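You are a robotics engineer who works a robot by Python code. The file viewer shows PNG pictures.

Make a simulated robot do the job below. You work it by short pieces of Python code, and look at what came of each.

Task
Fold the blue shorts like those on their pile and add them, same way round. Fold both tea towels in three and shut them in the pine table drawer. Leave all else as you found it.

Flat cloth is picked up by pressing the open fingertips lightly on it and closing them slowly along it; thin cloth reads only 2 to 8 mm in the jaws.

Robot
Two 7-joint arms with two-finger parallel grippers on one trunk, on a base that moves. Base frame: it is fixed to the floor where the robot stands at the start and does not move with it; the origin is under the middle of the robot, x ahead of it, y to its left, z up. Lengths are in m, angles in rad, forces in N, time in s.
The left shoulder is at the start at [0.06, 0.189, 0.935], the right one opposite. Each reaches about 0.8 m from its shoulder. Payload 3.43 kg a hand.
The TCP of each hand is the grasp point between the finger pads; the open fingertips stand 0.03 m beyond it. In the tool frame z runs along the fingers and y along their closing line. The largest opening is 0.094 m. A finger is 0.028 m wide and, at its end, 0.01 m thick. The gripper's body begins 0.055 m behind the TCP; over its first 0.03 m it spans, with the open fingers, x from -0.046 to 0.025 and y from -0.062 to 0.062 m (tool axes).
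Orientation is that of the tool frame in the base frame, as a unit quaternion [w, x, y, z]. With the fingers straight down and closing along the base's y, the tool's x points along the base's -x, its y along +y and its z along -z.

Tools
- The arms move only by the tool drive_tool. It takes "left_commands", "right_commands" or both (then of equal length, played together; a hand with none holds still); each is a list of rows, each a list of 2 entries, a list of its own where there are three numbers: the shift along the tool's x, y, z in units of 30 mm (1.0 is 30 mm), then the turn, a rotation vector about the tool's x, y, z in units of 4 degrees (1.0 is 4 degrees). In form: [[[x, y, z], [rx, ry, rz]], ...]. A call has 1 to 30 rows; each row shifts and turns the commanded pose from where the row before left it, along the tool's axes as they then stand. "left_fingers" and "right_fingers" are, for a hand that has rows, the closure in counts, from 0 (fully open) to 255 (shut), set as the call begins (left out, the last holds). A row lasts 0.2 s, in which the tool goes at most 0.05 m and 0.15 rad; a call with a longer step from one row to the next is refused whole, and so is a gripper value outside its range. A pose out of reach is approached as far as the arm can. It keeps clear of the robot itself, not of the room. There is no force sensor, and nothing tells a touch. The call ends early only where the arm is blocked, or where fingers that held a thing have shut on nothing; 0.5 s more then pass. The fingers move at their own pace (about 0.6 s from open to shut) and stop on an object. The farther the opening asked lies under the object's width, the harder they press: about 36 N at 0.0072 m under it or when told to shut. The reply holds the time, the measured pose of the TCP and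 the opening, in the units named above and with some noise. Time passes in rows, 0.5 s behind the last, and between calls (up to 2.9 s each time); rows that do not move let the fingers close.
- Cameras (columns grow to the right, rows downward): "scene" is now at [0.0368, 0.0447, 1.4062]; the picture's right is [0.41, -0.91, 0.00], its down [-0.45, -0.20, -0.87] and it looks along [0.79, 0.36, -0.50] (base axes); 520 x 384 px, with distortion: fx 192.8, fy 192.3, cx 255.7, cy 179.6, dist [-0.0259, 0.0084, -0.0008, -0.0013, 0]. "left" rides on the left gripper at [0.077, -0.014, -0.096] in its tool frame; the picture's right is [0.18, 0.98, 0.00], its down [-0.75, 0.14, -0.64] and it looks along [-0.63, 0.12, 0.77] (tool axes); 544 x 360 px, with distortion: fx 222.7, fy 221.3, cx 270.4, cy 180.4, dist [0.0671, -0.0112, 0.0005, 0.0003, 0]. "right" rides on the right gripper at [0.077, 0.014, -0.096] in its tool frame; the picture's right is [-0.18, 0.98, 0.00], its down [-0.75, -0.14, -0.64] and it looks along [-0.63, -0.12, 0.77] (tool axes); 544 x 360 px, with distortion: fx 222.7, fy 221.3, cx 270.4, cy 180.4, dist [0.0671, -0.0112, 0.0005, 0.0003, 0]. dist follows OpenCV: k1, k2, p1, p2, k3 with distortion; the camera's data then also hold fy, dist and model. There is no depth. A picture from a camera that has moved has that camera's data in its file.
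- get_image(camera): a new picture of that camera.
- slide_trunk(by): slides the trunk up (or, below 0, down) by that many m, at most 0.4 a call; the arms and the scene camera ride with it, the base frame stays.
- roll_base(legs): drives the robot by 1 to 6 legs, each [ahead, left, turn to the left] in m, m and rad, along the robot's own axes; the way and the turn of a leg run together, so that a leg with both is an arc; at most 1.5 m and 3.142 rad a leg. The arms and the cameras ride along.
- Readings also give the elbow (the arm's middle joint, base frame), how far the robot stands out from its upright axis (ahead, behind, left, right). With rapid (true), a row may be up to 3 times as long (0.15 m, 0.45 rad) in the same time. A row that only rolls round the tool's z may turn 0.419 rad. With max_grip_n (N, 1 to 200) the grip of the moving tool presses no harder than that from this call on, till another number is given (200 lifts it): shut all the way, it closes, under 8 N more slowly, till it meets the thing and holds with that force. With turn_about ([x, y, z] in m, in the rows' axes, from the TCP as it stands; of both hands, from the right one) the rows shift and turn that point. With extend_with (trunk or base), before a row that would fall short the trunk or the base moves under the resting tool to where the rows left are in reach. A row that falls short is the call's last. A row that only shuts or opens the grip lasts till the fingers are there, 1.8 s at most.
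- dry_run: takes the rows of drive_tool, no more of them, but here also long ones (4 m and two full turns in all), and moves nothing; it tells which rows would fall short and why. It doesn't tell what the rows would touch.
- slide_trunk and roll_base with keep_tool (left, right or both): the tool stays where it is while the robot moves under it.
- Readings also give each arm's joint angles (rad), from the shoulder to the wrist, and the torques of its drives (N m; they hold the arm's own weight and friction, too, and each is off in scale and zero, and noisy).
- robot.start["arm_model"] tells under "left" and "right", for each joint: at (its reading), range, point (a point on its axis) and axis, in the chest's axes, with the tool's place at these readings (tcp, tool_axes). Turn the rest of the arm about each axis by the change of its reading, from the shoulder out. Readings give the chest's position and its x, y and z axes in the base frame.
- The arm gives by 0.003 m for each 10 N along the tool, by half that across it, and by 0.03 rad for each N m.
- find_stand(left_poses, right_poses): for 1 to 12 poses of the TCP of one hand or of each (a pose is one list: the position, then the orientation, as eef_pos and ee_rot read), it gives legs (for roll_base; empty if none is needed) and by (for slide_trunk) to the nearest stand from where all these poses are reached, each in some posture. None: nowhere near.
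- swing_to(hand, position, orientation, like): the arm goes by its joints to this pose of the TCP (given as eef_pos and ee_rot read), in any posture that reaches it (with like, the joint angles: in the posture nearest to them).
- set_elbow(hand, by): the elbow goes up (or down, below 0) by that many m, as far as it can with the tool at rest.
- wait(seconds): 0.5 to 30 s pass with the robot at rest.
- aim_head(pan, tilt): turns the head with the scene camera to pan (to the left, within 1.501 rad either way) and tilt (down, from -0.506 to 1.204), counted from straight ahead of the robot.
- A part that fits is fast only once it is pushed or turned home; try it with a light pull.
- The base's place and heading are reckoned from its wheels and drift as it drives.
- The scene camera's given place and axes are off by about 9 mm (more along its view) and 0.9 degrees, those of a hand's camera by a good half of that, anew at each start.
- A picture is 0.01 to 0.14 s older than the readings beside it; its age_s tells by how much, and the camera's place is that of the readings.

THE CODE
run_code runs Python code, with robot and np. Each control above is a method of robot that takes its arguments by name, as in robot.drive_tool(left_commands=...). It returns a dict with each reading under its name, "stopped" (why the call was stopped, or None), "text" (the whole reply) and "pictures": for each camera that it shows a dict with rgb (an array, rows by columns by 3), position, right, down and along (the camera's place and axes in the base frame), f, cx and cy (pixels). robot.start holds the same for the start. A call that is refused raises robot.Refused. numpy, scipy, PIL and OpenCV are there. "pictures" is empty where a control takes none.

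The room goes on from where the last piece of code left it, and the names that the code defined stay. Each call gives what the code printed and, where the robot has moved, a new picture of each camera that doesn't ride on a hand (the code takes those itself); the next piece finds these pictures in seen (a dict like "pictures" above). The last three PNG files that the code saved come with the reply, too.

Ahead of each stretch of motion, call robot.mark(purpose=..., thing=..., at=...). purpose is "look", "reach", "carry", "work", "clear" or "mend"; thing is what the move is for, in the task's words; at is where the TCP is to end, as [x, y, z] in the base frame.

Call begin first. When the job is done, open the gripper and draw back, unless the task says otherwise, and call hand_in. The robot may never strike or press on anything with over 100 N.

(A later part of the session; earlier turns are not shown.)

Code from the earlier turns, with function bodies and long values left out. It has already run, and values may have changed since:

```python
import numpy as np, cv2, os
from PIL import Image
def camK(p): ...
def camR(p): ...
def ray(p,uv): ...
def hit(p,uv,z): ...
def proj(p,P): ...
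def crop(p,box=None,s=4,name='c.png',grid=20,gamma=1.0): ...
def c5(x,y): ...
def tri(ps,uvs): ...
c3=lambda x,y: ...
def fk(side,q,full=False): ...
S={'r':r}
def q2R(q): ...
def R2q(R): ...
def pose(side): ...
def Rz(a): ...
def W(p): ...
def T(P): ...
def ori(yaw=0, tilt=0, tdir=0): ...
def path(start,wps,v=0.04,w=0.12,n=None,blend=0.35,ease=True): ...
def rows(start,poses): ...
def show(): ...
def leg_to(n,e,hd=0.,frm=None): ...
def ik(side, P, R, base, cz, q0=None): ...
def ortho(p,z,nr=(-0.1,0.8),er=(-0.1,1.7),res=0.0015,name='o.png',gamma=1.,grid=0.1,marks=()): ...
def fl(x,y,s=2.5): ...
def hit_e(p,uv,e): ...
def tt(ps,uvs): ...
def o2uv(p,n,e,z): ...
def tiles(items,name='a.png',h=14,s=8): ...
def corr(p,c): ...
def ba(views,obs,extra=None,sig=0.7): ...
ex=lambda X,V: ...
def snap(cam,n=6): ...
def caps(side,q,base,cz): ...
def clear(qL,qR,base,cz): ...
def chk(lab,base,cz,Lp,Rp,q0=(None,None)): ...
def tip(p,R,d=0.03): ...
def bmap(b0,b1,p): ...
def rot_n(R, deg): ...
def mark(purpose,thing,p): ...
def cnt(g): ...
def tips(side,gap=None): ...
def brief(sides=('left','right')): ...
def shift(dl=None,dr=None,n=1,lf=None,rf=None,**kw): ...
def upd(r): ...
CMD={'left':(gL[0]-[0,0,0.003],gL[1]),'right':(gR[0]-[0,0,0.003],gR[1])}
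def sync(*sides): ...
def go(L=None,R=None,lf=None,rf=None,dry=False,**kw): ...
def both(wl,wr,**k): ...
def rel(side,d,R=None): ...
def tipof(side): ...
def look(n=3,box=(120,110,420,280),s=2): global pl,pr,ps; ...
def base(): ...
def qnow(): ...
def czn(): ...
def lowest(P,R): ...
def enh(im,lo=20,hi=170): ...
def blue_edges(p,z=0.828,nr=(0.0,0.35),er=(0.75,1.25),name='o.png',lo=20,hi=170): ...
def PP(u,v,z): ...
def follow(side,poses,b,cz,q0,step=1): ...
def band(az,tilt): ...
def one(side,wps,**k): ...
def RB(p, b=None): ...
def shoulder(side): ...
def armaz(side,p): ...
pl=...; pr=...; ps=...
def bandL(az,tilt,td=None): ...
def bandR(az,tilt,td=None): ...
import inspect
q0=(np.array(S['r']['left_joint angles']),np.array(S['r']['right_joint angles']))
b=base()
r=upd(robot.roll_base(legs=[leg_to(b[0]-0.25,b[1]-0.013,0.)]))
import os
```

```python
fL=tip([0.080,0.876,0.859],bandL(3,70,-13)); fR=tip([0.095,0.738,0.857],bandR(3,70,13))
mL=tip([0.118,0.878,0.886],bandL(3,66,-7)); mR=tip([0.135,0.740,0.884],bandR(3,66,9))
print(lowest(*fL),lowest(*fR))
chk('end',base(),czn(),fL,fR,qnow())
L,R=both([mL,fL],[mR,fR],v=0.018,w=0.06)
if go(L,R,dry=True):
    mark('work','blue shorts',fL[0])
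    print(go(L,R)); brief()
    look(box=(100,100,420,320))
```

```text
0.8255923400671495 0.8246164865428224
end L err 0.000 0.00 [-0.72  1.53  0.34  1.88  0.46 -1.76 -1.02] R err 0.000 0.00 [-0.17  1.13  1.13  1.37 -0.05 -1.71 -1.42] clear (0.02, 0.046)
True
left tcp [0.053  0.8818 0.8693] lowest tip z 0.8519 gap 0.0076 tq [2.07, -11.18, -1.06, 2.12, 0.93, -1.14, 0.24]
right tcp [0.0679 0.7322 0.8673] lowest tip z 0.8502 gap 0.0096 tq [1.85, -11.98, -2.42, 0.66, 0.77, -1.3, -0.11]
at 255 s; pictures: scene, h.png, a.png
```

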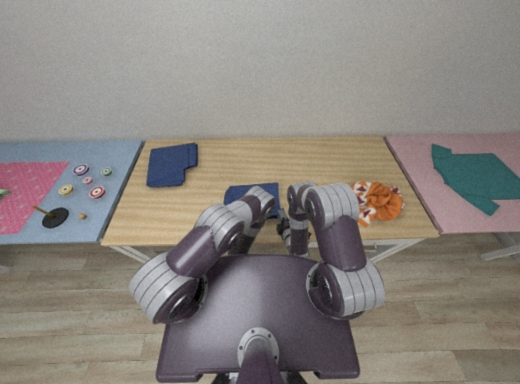

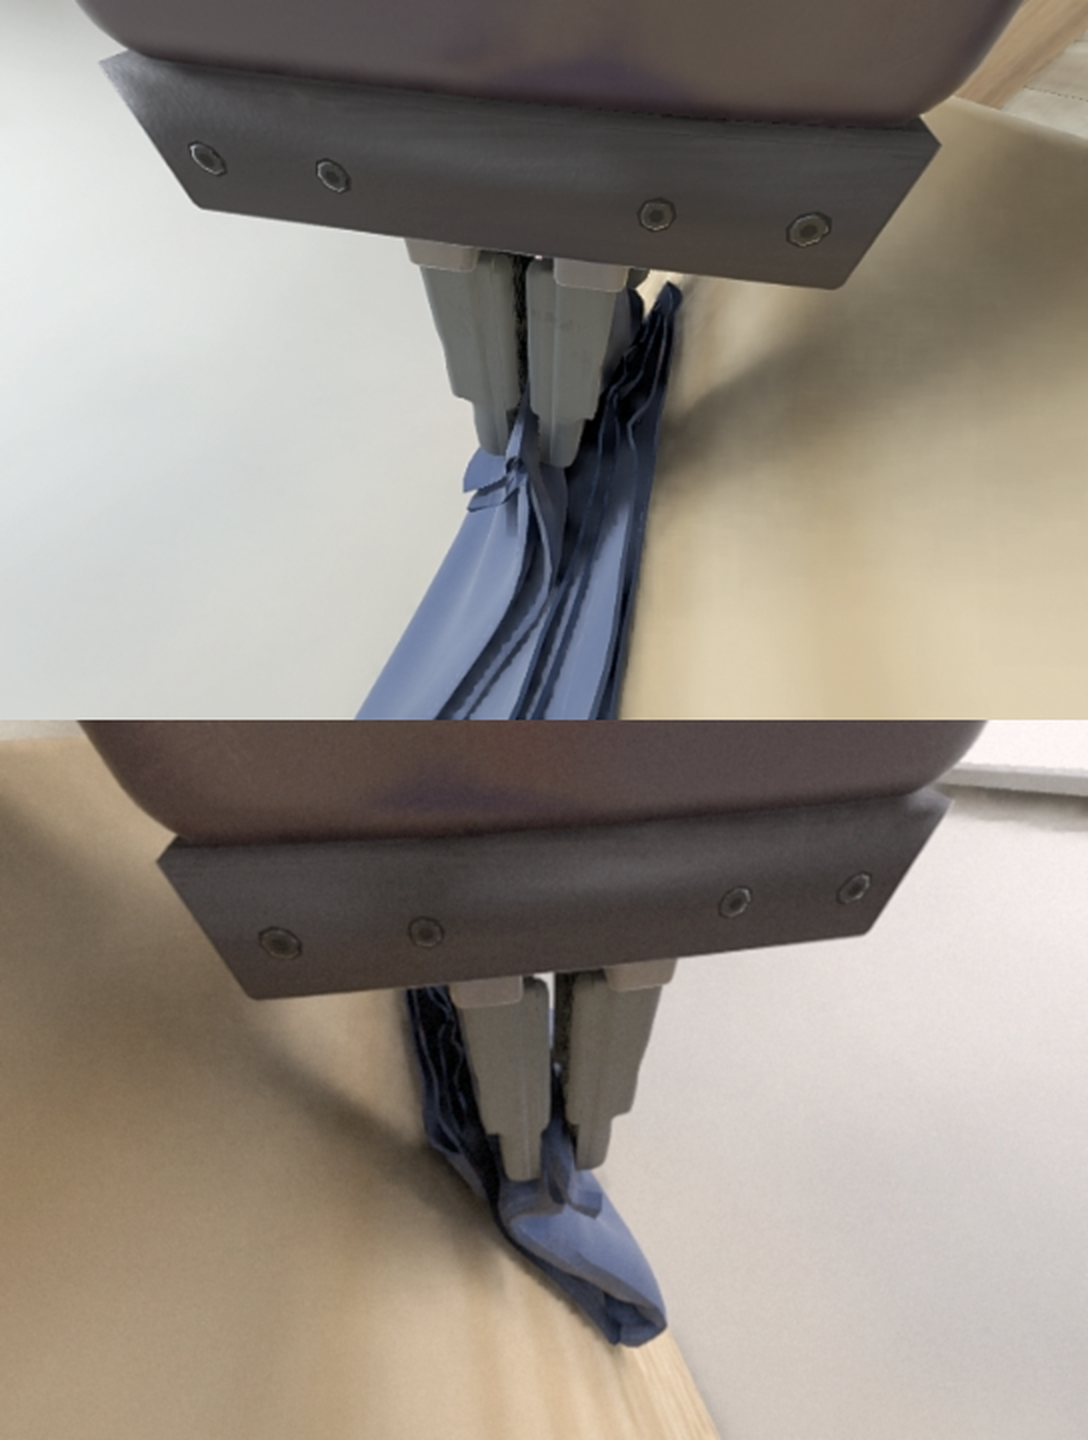

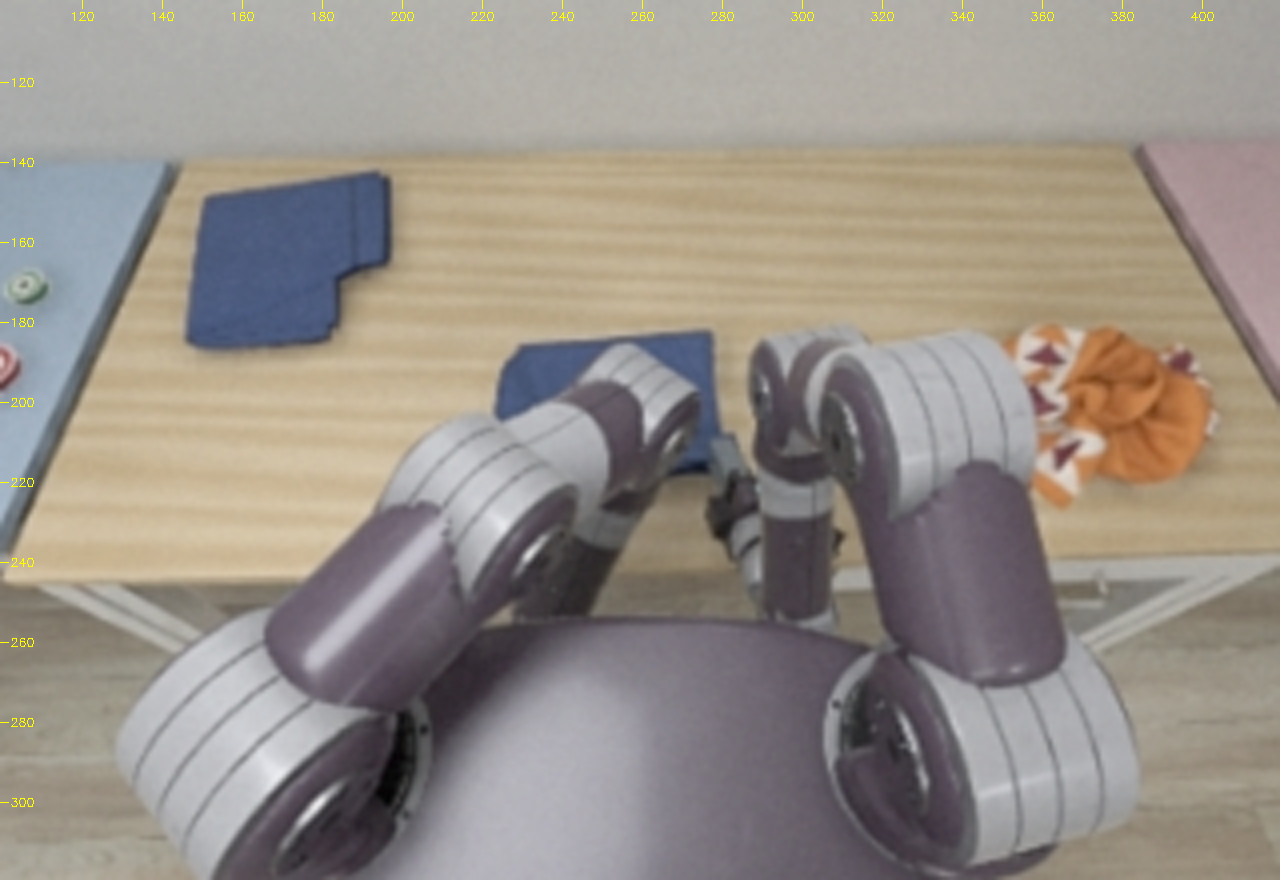

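```python
print(base(),tipof('left'),tipof('right'),S['r']['time'])
a=ortho(ps,0.832,(-0.1,0.7),(0.6,1.6),0.001,'o.png',0.8,0.05)
```

```text
(np.float64(-0.32648112151624653), np.float64(0.8511871693661118), np.float64(0.458366236104659)) [0.08  0.876 0.859] [0.095 0.738 0.857] 254.6
at 255 s; pictures: o.png
```

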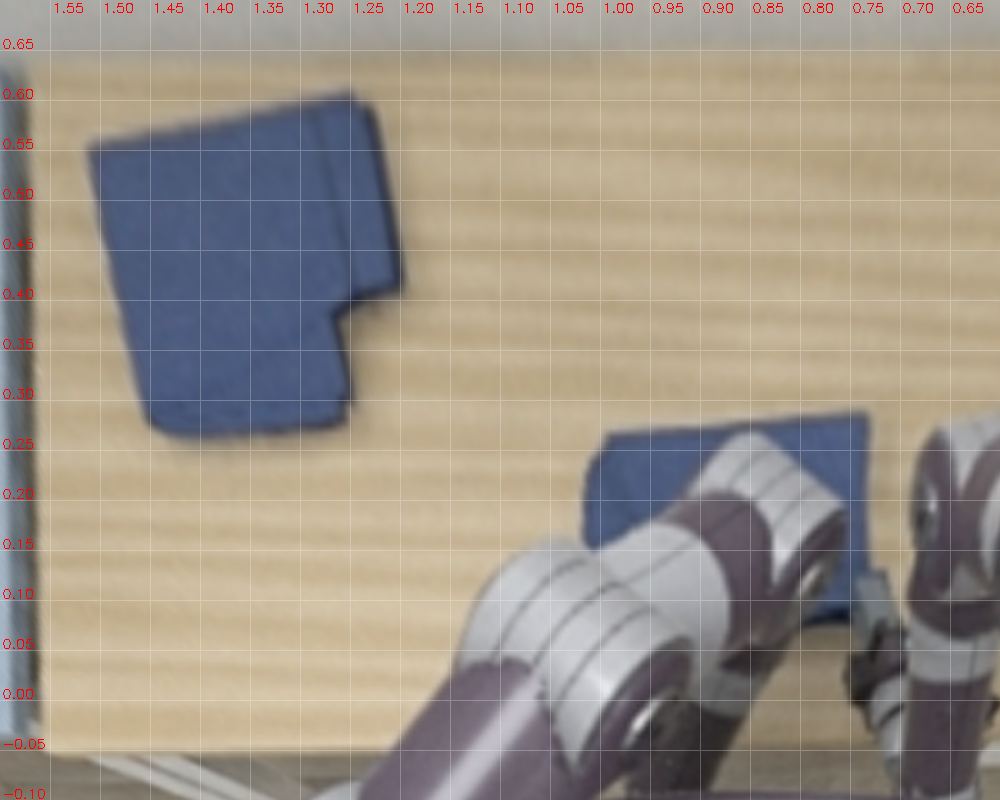

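```python
def pk(c,az,z,half=0.1,tl=(0,0),td=(None,None)):
    a=np.radians(az); l=np.array([-np.sin(a),np.cos(a)])
    pL=np.r_[np.array(c)+l*half,z]; pR=np.r_[np.array(c)-l*half,z]
    return tip(pL,bandL(az,tl[0],td[0])),tip(pR,bandR(az,tl[1],td[1]))
b0=base(); q=qnow()
q1=chk('pre',b0,1.252,*pk((0.235,0.862),4,0.89,tl=(0,0)),q)
q2=chk('grasp',b0,1.252,*pk((0.235,0.862),4,0.826),q1)
for t in (0,15,30,45):
    q3=chk('lift t%d'%t,b0,1.252,*pk((0.12,0.855),4,1.10,tl=(t,t)),q2)
for t in (0,15,30):
    q3=chk('lift hi t%d'%t,b0,1.40,*pk((0.12,0.855),4,1.10,tl=(t,t)),q2)
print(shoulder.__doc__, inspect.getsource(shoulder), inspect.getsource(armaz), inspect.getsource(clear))
```

```text
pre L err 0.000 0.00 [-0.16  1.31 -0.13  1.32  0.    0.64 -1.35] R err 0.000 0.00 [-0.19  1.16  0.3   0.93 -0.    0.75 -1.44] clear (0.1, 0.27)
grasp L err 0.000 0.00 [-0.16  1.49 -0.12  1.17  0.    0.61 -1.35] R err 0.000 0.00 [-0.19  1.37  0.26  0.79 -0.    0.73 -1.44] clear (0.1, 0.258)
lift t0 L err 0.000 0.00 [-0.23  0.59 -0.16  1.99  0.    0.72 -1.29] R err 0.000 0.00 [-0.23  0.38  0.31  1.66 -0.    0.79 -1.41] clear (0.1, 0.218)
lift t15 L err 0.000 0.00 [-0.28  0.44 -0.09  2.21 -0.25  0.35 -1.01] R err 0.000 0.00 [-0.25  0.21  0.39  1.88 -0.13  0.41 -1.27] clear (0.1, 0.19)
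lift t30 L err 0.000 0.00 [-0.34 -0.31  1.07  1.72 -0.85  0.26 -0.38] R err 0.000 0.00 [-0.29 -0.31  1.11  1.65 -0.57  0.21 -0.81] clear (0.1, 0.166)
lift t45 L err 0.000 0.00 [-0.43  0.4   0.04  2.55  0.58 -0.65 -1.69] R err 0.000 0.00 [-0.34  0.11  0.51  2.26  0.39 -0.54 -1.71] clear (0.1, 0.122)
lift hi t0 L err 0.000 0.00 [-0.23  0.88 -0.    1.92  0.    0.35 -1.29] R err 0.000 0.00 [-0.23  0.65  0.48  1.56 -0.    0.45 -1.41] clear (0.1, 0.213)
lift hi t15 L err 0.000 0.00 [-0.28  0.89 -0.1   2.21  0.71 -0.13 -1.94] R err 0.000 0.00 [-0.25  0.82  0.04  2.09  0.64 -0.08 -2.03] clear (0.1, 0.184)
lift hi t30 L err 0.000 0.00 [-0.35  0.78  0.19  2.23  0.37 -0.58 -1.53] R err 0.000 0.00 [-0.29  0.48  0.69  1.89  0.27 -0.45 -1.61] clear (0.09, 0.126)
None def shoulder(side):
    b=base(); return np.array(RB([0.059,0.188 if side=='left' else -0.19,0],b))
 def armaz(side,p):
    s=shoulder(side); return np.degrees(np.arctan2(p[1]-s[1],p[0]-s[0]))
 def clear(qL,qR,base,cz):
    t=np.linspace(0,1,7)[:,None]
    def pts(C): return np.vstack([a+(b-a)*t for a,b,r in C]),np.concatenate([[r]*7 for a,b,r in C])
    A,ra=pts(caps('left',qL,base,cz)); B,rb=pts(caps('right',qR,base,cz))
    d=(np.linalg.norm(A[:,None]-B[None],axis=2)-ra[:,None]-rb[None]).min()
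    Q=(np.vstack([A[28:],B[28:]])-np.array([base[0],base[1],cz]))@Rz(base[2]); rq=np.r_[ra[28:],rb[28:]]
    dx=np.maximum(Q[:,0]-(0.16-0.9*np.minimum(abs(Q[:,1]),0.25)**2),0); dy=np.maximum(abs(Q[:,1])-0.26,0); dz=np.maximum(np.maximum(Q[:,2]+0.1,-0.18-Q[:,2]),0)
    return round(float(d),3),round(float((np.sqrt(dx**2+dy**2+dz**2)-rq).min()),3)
at 255 s; pictures: none, as the robot has not moved
```

```python
cL,cR=CMD['left'],CMD['right']
pre=pk((0.225,0.862),4,0.93)
def rl(side,p,tilt):
    f=bandL if side=='left' else bandR
    return tip(p,f(4,tilt,armaz(side,p)))
wl=[tip([0.035,0.884,0.875],bandL(3,68,-20)), rl('left',[0.04,0.91,0.935],55), rl('left',[0.12,0.945,0.97],28), pre[0]]
wr=[tip([0.05,0.728,0.873],bandR(3,68,13)), rl('right',[0.055,0.73,0.935],55), rl('right',[0.135,0.75,0.97],28), pre[1]]
L,R=both(wl,wr,v=0.035,w=0.11)
q=qnow()
oL=follow('left',L,base(),czn(),q[0],2); oR=follow('right',R,base(),czn(),q[1],2)
bb=(b0[0],b0[1],np.radians(b0[2]))
print([clear(a[0],b[0],bb,czn()) for a,b in zip(oL,oR)], min(lowest(*p) for p in L+R))
print(go(L,R,dry=True))
```

```text
0 [0.04 0.89 0.87] [-0.71  1.5   0.38  1.92  0.42 -1.81 -0.98] 0.000 0.00
2 [0.01 0.9  0.91] [-0.57  1.35  0.44  2.16  0.18 -1.88 -0.99] 0.000 0.00
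4 [0.03 0.92 0.96] [-0.36  1.06  0.33  2.41 -0.03 -1.54 -1.14] 0.000 0.00
6 [0.07 0.94 0.98] [-0.28  0.88  0.14  2.42 -0.04 -0.98 -1.19] 0.000 0.00
8 [0.11 0.95 0.99] [-0.24  0.82 -0.01  2.29 -0.01 -0.43 -1.26] 0.000 0.00
10 [0.16 0.95 0.98] [-0.2   0.94 -0.08  1.96  0.2   0.07 -1.51] 0.000 0.00
12 [0.21 0.96 0.96] [-0.17  1.15 -0.16  1.58  0.01  0.53 -1.35] 0.000 0.00
0 [0.05 0.73 0.87] [-0.17  1.1   1.17  1.4  -0.05 -1.74 -1.42] 0.000 0.00
2 [0.03 0.72 0.91] [-0.17  0.88  1.2   1.68 -0.03 -1.71 -1.43] 0.000 0.00
4 [0.05 0.73 0.96] [-0.2   0.58  1.    2.    0.   -1.33 -1.43] 0.000 0.00
6 [0.09 0.74 0.98] [-0.21  0.48  0.76  2.04  0.   -0.8  -1.43] 0.000 0.00
8 [0.13 0.75 0.99] [-0.21  0.51  0.56  1.9  -0.   -0.29 -1.43] 0.000 0.00
10 [0.18 0.75 0.98] [-0.2   0.72  0.39  1.62  0.01  0.17 -1.45] 0.000 0.00
12 [0.22 0.76 0.96] [-0.19  1.    0.22  1.27 -0.    0.61 -1.44] 0.000 0.00
[(0.024, 0.039), (0.038, 0.028), (0.054, 0.013), (0.085, 0.0), (0.107, 0.022), (0.122, 0.054), (0.12, 0.087), (0.118, 0.121), (0.115, 0.16), (0.112, 0.203), (0.109, 0.241), (0.105, 0.269), (0.102, 0.278), (0.1, 0.281)] 0.8307363449972138
DRY: left hand would fall short: row 4, 5, 6, 7, 8 (row 4: the arm would meet the robot's body; short by 0.014 m and 0.052 rad; another posture of the arm reaches the last pose; with extend_with the robot looks for a place from which the rows are in reach)
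right hand would fall short: row 4, 5, 12 (row 4: the arm would meet the robot's body; short by 0.015 m and 0.052 rad; another posture of the arm reaches the last pose; with extend_with the robot looks for a place from which the rows are in reach)
False
at 255 s; pictures: scene
```

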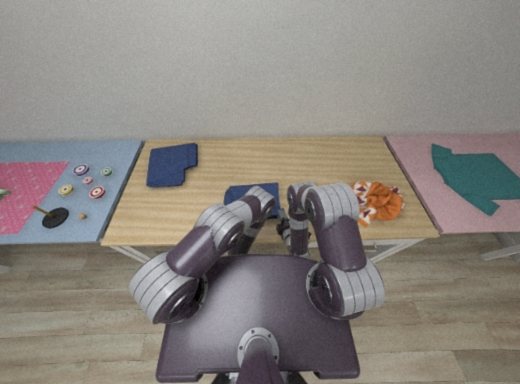

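```python
wl=[tip([0.047,0.884,0.868],bandL(3,64,-20)), rl('left',[0.055,0.905,0.915],42), rl('left',[0.125,0.94,0.95],22), pre[0]]
wr=[tip([0.062,0.731,0.866],bandR(3,64,13)), rl('right',[0.07,0.735,0.915],42), rl('right',[0.14,0.75,0.95],22), pre[1]]
L,R=both(wl,wr,v=0.03,w=0.10)
oL=follow('left',L,base(),czn(),q[0],3); oR=follow('right',R,base(),czn(),q[1],3)
print([clear(a[0],b[0],bb,czn()) for a,b in zip(oL,oR)], min(lowest(*p) for p in L+R))
ok=go(L,R,dry=True); print(ok)
if ok:
    mark('clear','blue shorts',pre[0][0])
    go([CMD['left']]*2,[CMD['right']]*2,lf=cnt(0.034),rf=cnt(0.034))
    print(go(L,R)); brief()
    look(box=(100,100,420,320))
```

```text
0 [0.04 0.89 0.87] [-0.7   1.5   0.36  1.92  0.41 -1.78 -1.  ] 0.000 0.00
3 [0.03 0.9  0.9 ] [-0.53  1.29  0.38  2.17  0.13 -1.67 -1.04] 0.000 0.00
6 [0.05 0.92 0.94] [-0.37  1.01  0.22  2.36 -0.02 -1.14 -1.13] 0.000 0.00
9 [0.11 0.94 0.97] [-0.26  0.88  0.    2.24 -0.02 -0.38 -1.23] 0.000 0.00
12 [0.18 0.96 0.97] [-0.19  1.07 -0.15  1.77  0.03  0.33 -1.35] 0.000 0.00
0 [0.06 0.73 0.87] [-0.17  1.09  1.16  1.42 -0.05 -1.7  -1.42] 0.000 0.00
3 [0.04 0.73 0.91] [-0.19  0.79  1.1   1.76 -0.02 -1.44 -1.42] 0.000 0.00
6 [0.07 0.73 0.95] [-0.21  0.56  0.86  1.97  0.   -0.91 -1.43] 0.000 0.00
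9 [0.13 0.75 0.97] [-0.2   0.56  0.57  1.83  0.   -0.21 -1.43] 0.000 0.00
12 [0.2  0.76 0.97] [-0.19  0.9   0.26  1.44  0.    0.42 -1.44] 0.000 0.00
[(0.025, 0.043), (0.036, 0.036), (0.049, 0.029), (0.059, 0.024), (0.072, 0.022), (0.087, 0.035), (0.104, 0.06), (0.107, 0.092), (0.107, 0.127), (0.107, 0.163), (0.106, 0.203), (0.104, 0.24), (0.103, 0.269), (0.101, 0.278), (0.1, 0.282)] 0.8305012141873069
True
True
left tcp [0.2188 0.9619 0.9594] lowest tip z 0.9293 gap 0.0336 tq [0.73, -17.78, -7.45, -3.3, -0.03, -0.29, 0.28]
right tcp [0.2326 0.7626 0.9597] lowest tip z 0.9297 gap 0.0336 tq [-0.22, -19.05, -9.62, -4.3, 0.05, -0.15, -0.09]
at 260 s; pictures: scene, h.png, a.png
```

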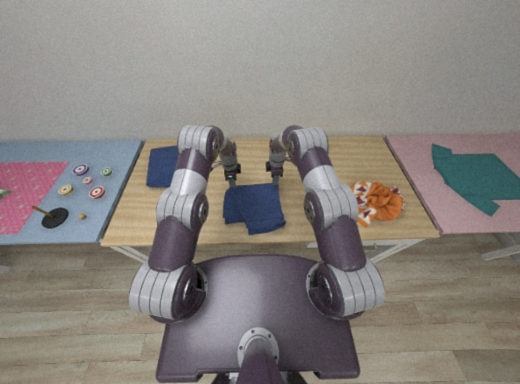

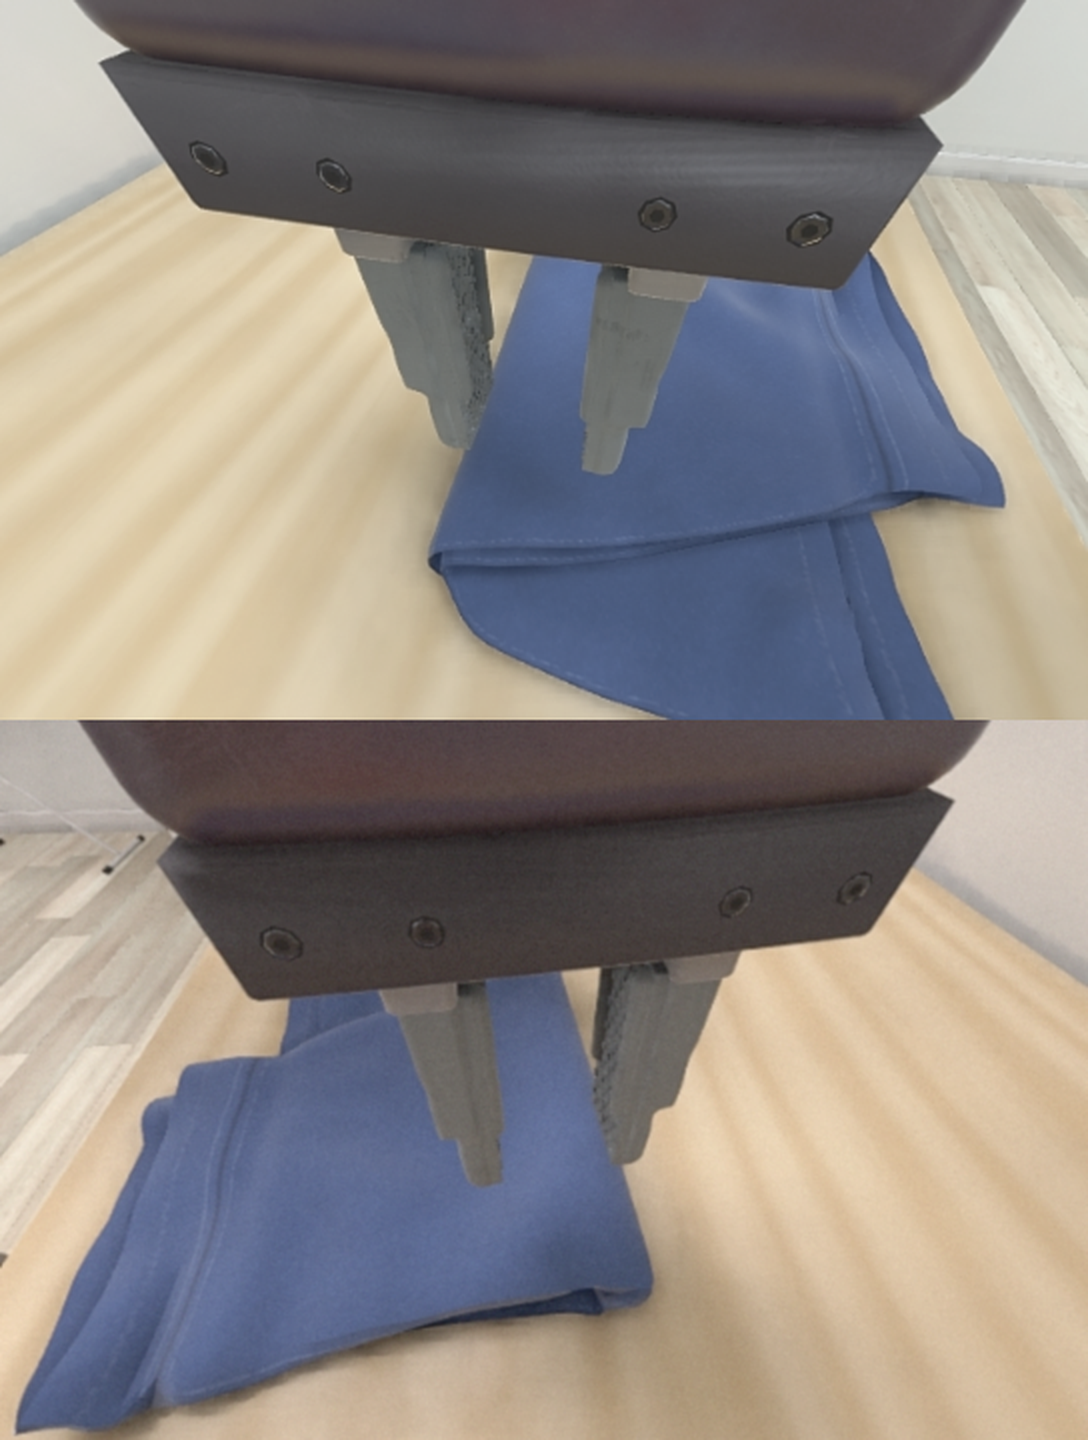

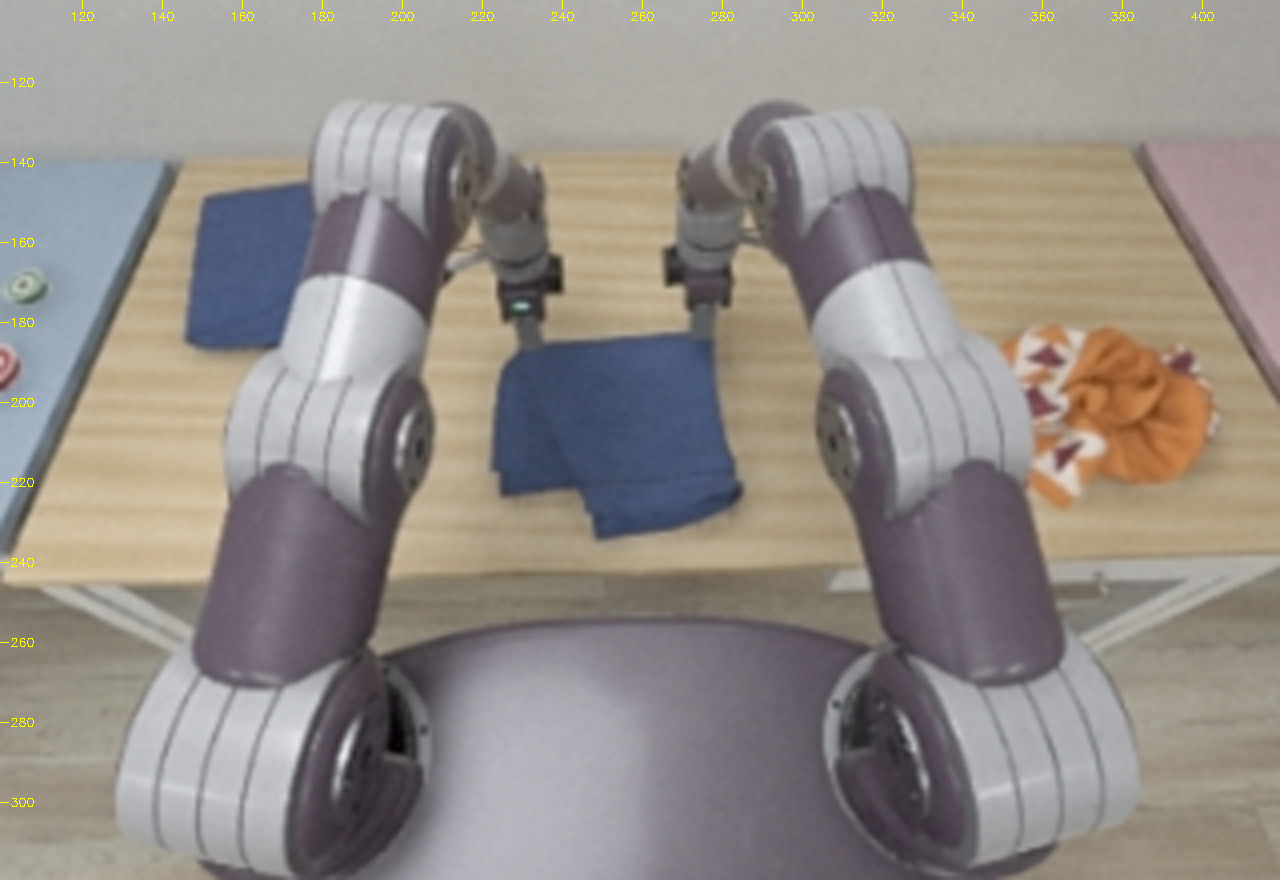

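```python
ims=[]
for p,z in ((pl,0.834),(pr,0.834),(ps,0.832)):
    ortho(p,z,(-0.05,0.4),(0.6,1.1),0.001,'o.png',0.8,0.05); ims.append(np.array(Image.open('o.png')))
Image.fromarray(np.hstack(ims)).save('o.png')
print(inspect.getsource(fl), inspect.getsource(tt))
def hp(x,y):  # pixel in h.png -> (picture, raw uv)
    return (pl,fl(x,y,2)) if y<720 else (pr,fl(x,y-720,2))
for nm,(x,y),zs in (('L crease end',(430,555),(0.83,0.84)),('L crease mid',(500,350),(0.83,0.84)),('R crease end',(652,1285),(0.83,0.84)),('R crease mid',(575,1030),(0.83,0.84)),('Lwaist',(1003,505),(0.825,0.835)),('Rwaist',(18,1430),(0.825,0.835))):
    p,uv=hp(x,y); print(nm,[hit(p,uv,z).round(3) for z in zs])
```

```text
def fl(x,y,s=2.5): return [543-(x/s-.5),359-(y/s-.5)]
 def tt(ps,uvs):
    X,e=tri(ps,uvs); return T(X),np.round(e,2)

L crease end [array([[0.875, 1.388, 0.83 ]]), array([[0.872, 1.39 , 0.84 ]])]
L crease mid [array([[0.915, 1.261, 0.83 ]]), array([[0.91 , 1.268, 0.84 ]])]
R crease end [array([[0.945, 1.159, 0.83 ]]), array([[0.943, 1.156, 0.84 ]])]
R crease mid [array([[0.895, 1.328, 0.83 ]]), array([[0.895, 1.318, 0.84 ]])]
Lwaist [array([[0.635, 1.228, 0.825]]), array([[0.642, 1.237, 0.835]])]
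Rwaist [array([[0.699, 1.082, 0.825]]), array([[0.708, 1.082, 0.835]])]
at 260 s; pictures: o.png
```

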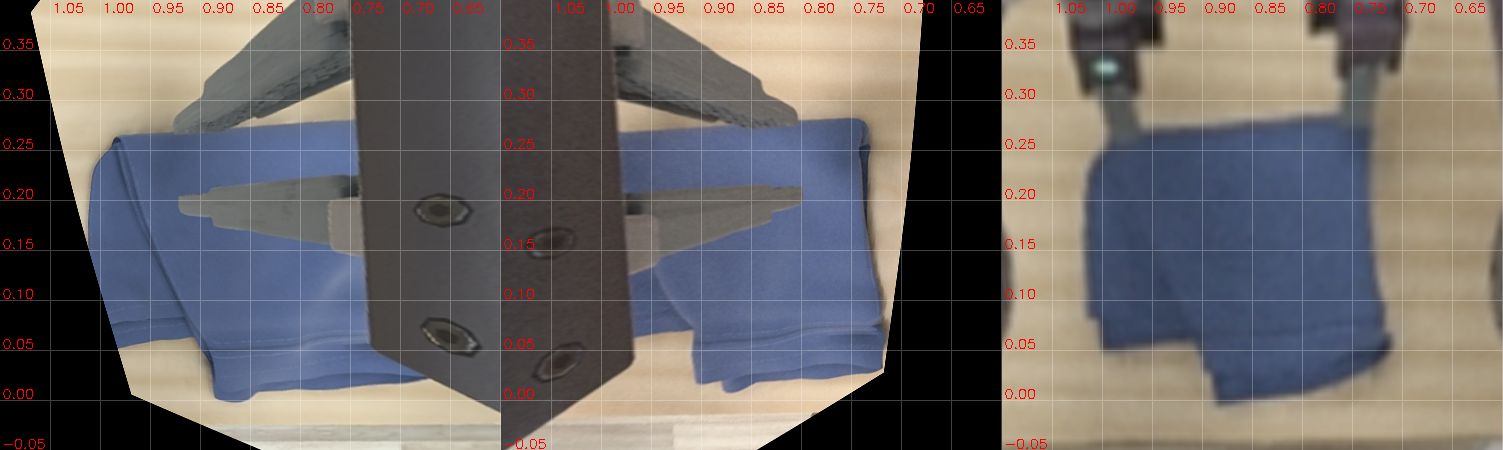

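```python
gL=np.array([0.223,0.950]); gR=np.array([0.235,0.763]); RLg=bandL(3.7,0); RRg=bandR(3.7,0)
mark('reach','blue shorts',tip(np.r_[gL,0.827],RLg)[0])
L,R=both([tip(np.r_[gL,0.87],RLg),tip(np.r_[gL,0.842],RLg)],[tip(np.r_[gR,0.867],RRg),tip(np.r_[gR,0.8385],RRg)],v=0.022)
for d in (0.004,0.007,0.0095,0.012,0.014,0.0155):
    L.append(tip(np.r_[gL,0.842-d],RLg)); R.append(tip(np.r_[gR,0.8385-d],RRg))
print(go(L,R,lf=cnt(0.06),rf=cnt(0.06))); brief()
look(box=(100,100,420,320))
```

```text
left off aim by [ 0.0014 -0.0002  0.0074]
right off aim by [0.0017 0.0019 0.0081]
True
left tcp [0.2244 0.9498 0.8639] lowest tip z 0.8336 gap 0.0594 tq [2.36, -9.66, -2.41, -0.56, -0.27, -0.12, 0.25]
right tcp [0.2367 0.7649 0.8611] lowest tip z 0.8305 gap 0.0604 tq [2.2, -9.56, -2.93, -0.49, -0.3, 0.22, 0.08]
at 263 s; pictures: scene, h.png, a.png
```

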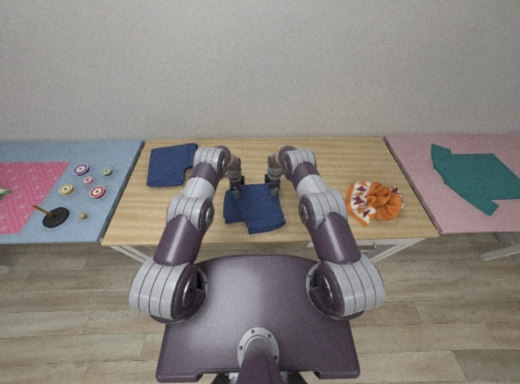

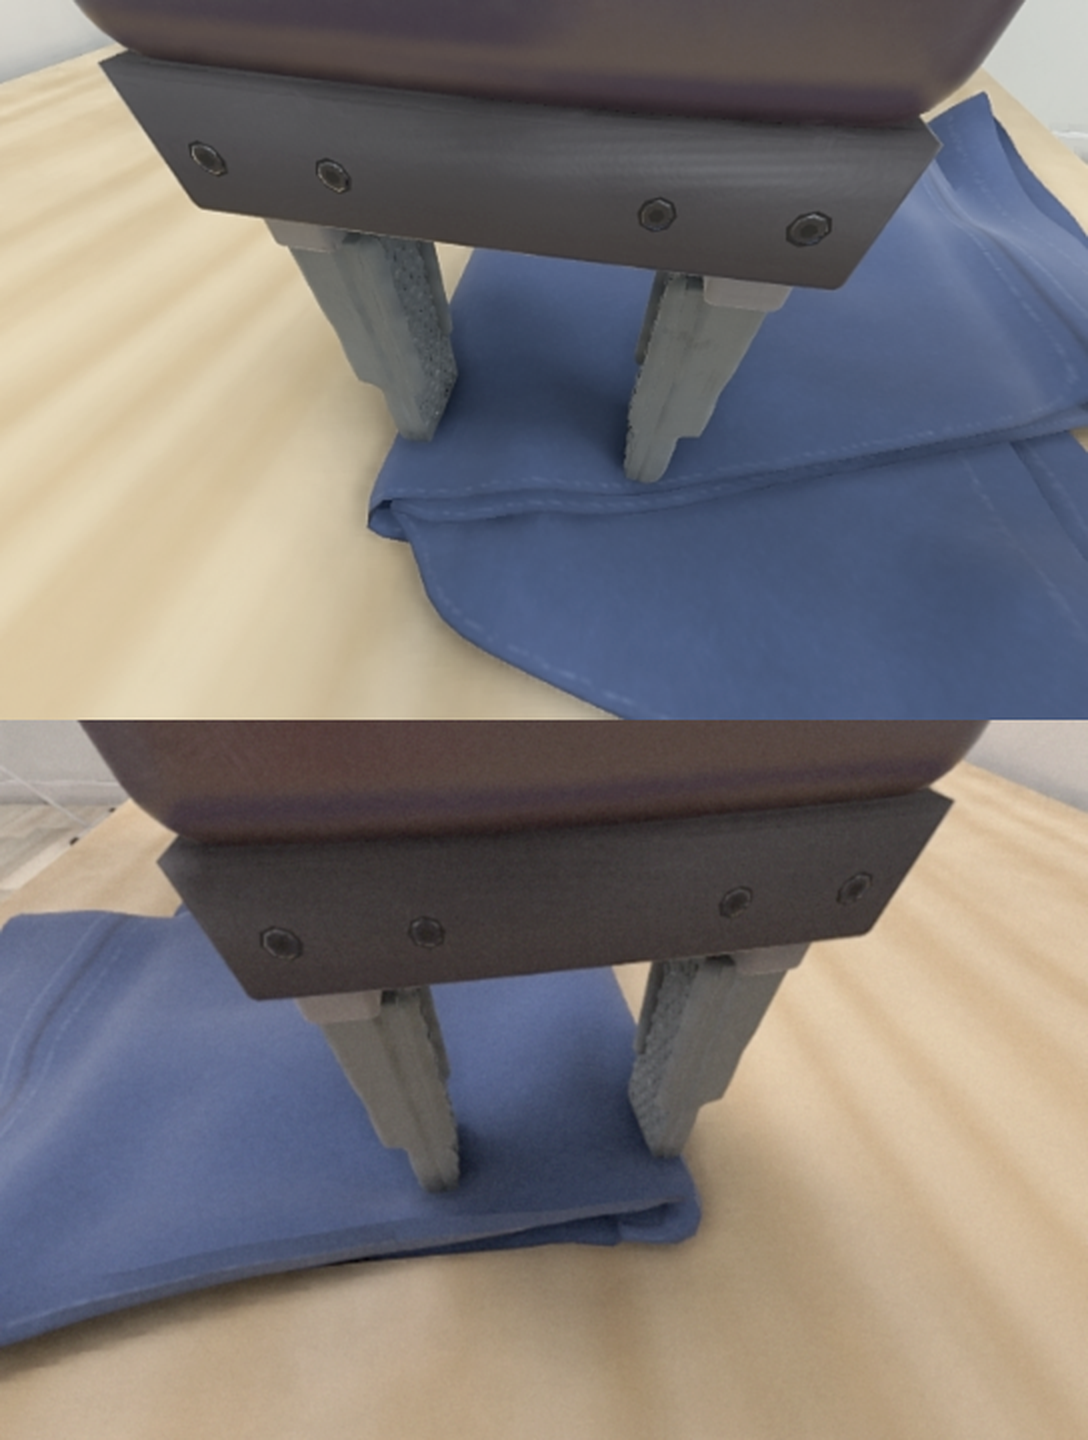

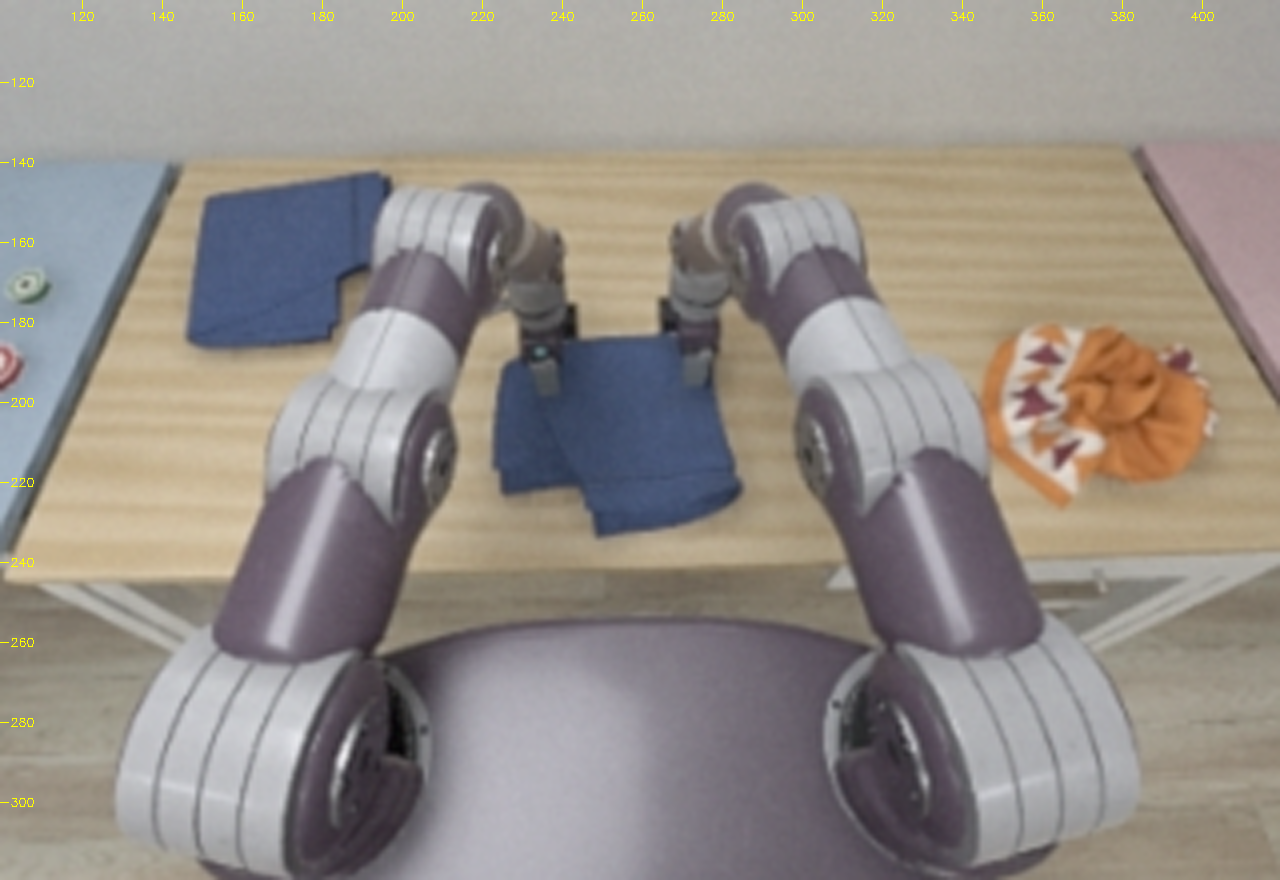

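```python
mark('reach','blue shorts',CMD['left'][0])
go([CMD['left']]*4,[CMD['right']]*4,lf=255,rf=255,max_grip_n=7.8); brief()
go([CMD['left']]*3,[CMD['right']]*3,lf=255,rf=255,max_grip_n=32); brief()
look(box=(100,100,420,320))
```

```text
left off aim by [ 0.0017 -0.0004  0.007 ]
right off aim by [0.0035 0.0017 0.0073]
left tcp [0.2247 0.9496 0.8635] lowest tip z 0.8333 gap 0.0418 tq [1.08, -9.97, -3.11, -1.26, -0.06, -0.4, 0.34]
right tcp [0.2385 0.7647 0.8603] lowest tip z 0.8300 gap 0.0376 tq [0.11, -9.51, -2.9, 0.01, -0.09, 0.49, 0.0]
left off aim by [ 0.0006 -0.0001  0.0078]
right off aim by [0.0026 0.0018 0.0083]
left tcp [0.2236 0.9499 0.8643] lowest tip z 0.8342 gap 0.0104 tq [1.86, -9.57, -2.61, -1.78, -0.35, -0.71, 0.24]
right tcp [0.2376 0.7648 0.8613] lowest tip z 0.8312 gap 0.008 tq [1.38, -9.26, -2.36, -0.01, -0.1, 0.16, -0.1]
at 268 s; pictures: scene, h.png, a.png
```

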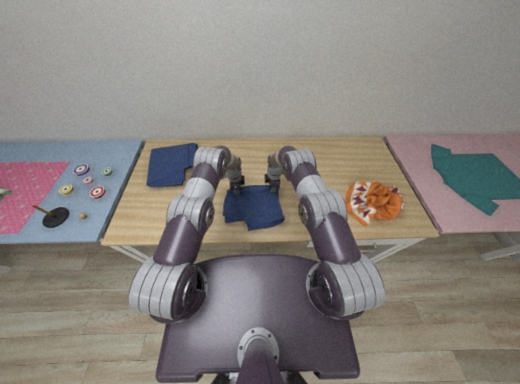

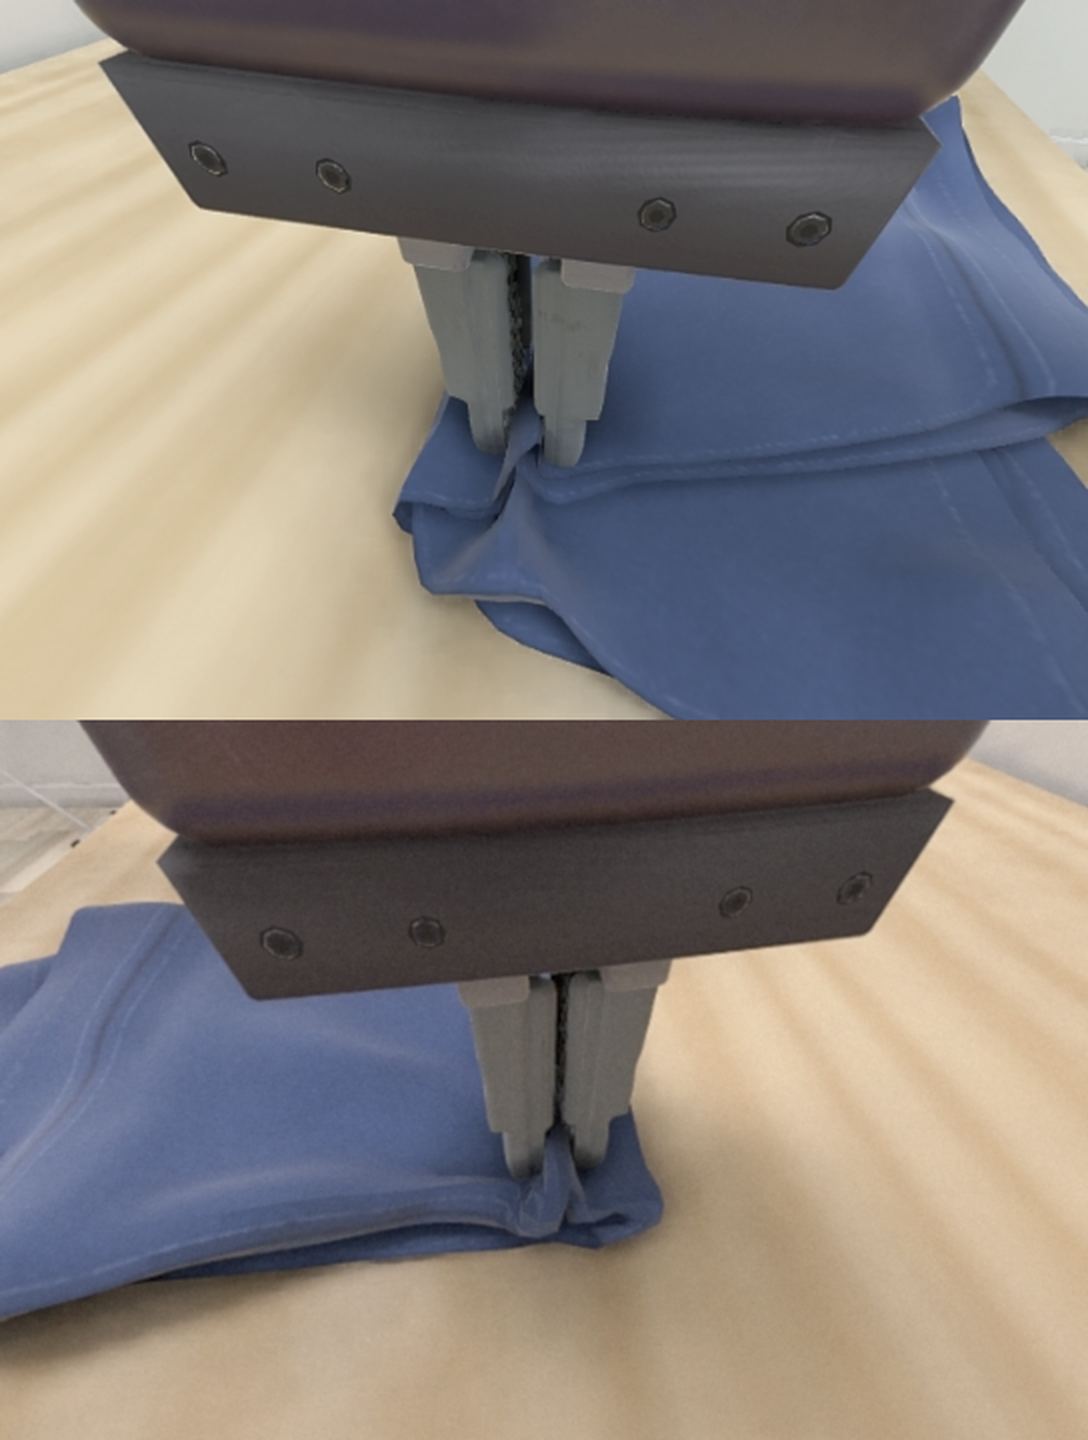

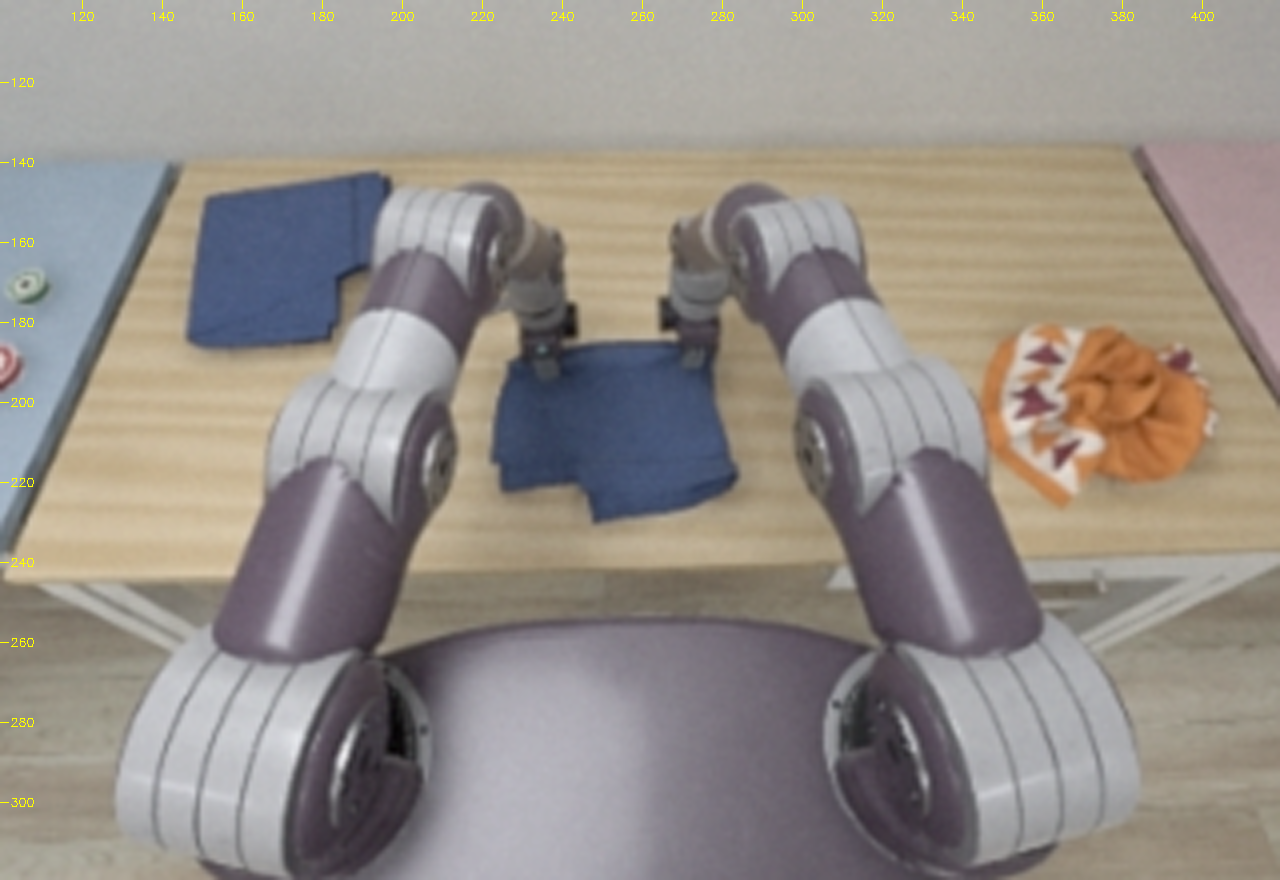

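```python
mark('mend','blue shorts',W([0.25,0.952,0.86]))
ax=np.array([np.cos(np.radians(3.7)),np.sin(np.radians(3.7))])
for k,(g,zl,zr) in enumerate(((0.026,0.8295,0.8262),(0.043,0.8295,0.8262),(0.060,0.8295,0.8262))):
    d=ax*(0.0083*(k+1))
    go([tip(np.r_[gL+d,zl],RLg)],[tip(np.r_[gR+d,zr],RRg)],lf=cnt(g),rf=cnt(g),max_grip_n=60)
brief()
look(box=(100,100,420,320))
```

```text
left off aim by [0.0004 0.0002 0.0048]
right off aim by [0.0003 0.001  0.004 ]
left off aim by [-0.0001  0.      0.0048]
right off aim by [0.0006 0.0007 0.0041]
left off aim by [0.0013 0.0001 0.0036]
right off aim by [0.001  0.0008 0.0028]
left tcp [0.2491 0.9517 0.8631] lowest tip z 0.8329 gap 0.06 tq [1.01, -13.95, -4.85, -2.01, -0.09, -0.37, 0.28]
right tcp [0.2608 0.7654 0.859 ] lowest tip z 0.8287 gap 0.0594 tq [0.79, -16.46, -7.66, -3.53, -0.28, -0.53, -0.16]
at 271 s; pictures: scene, h.png, a.png
```

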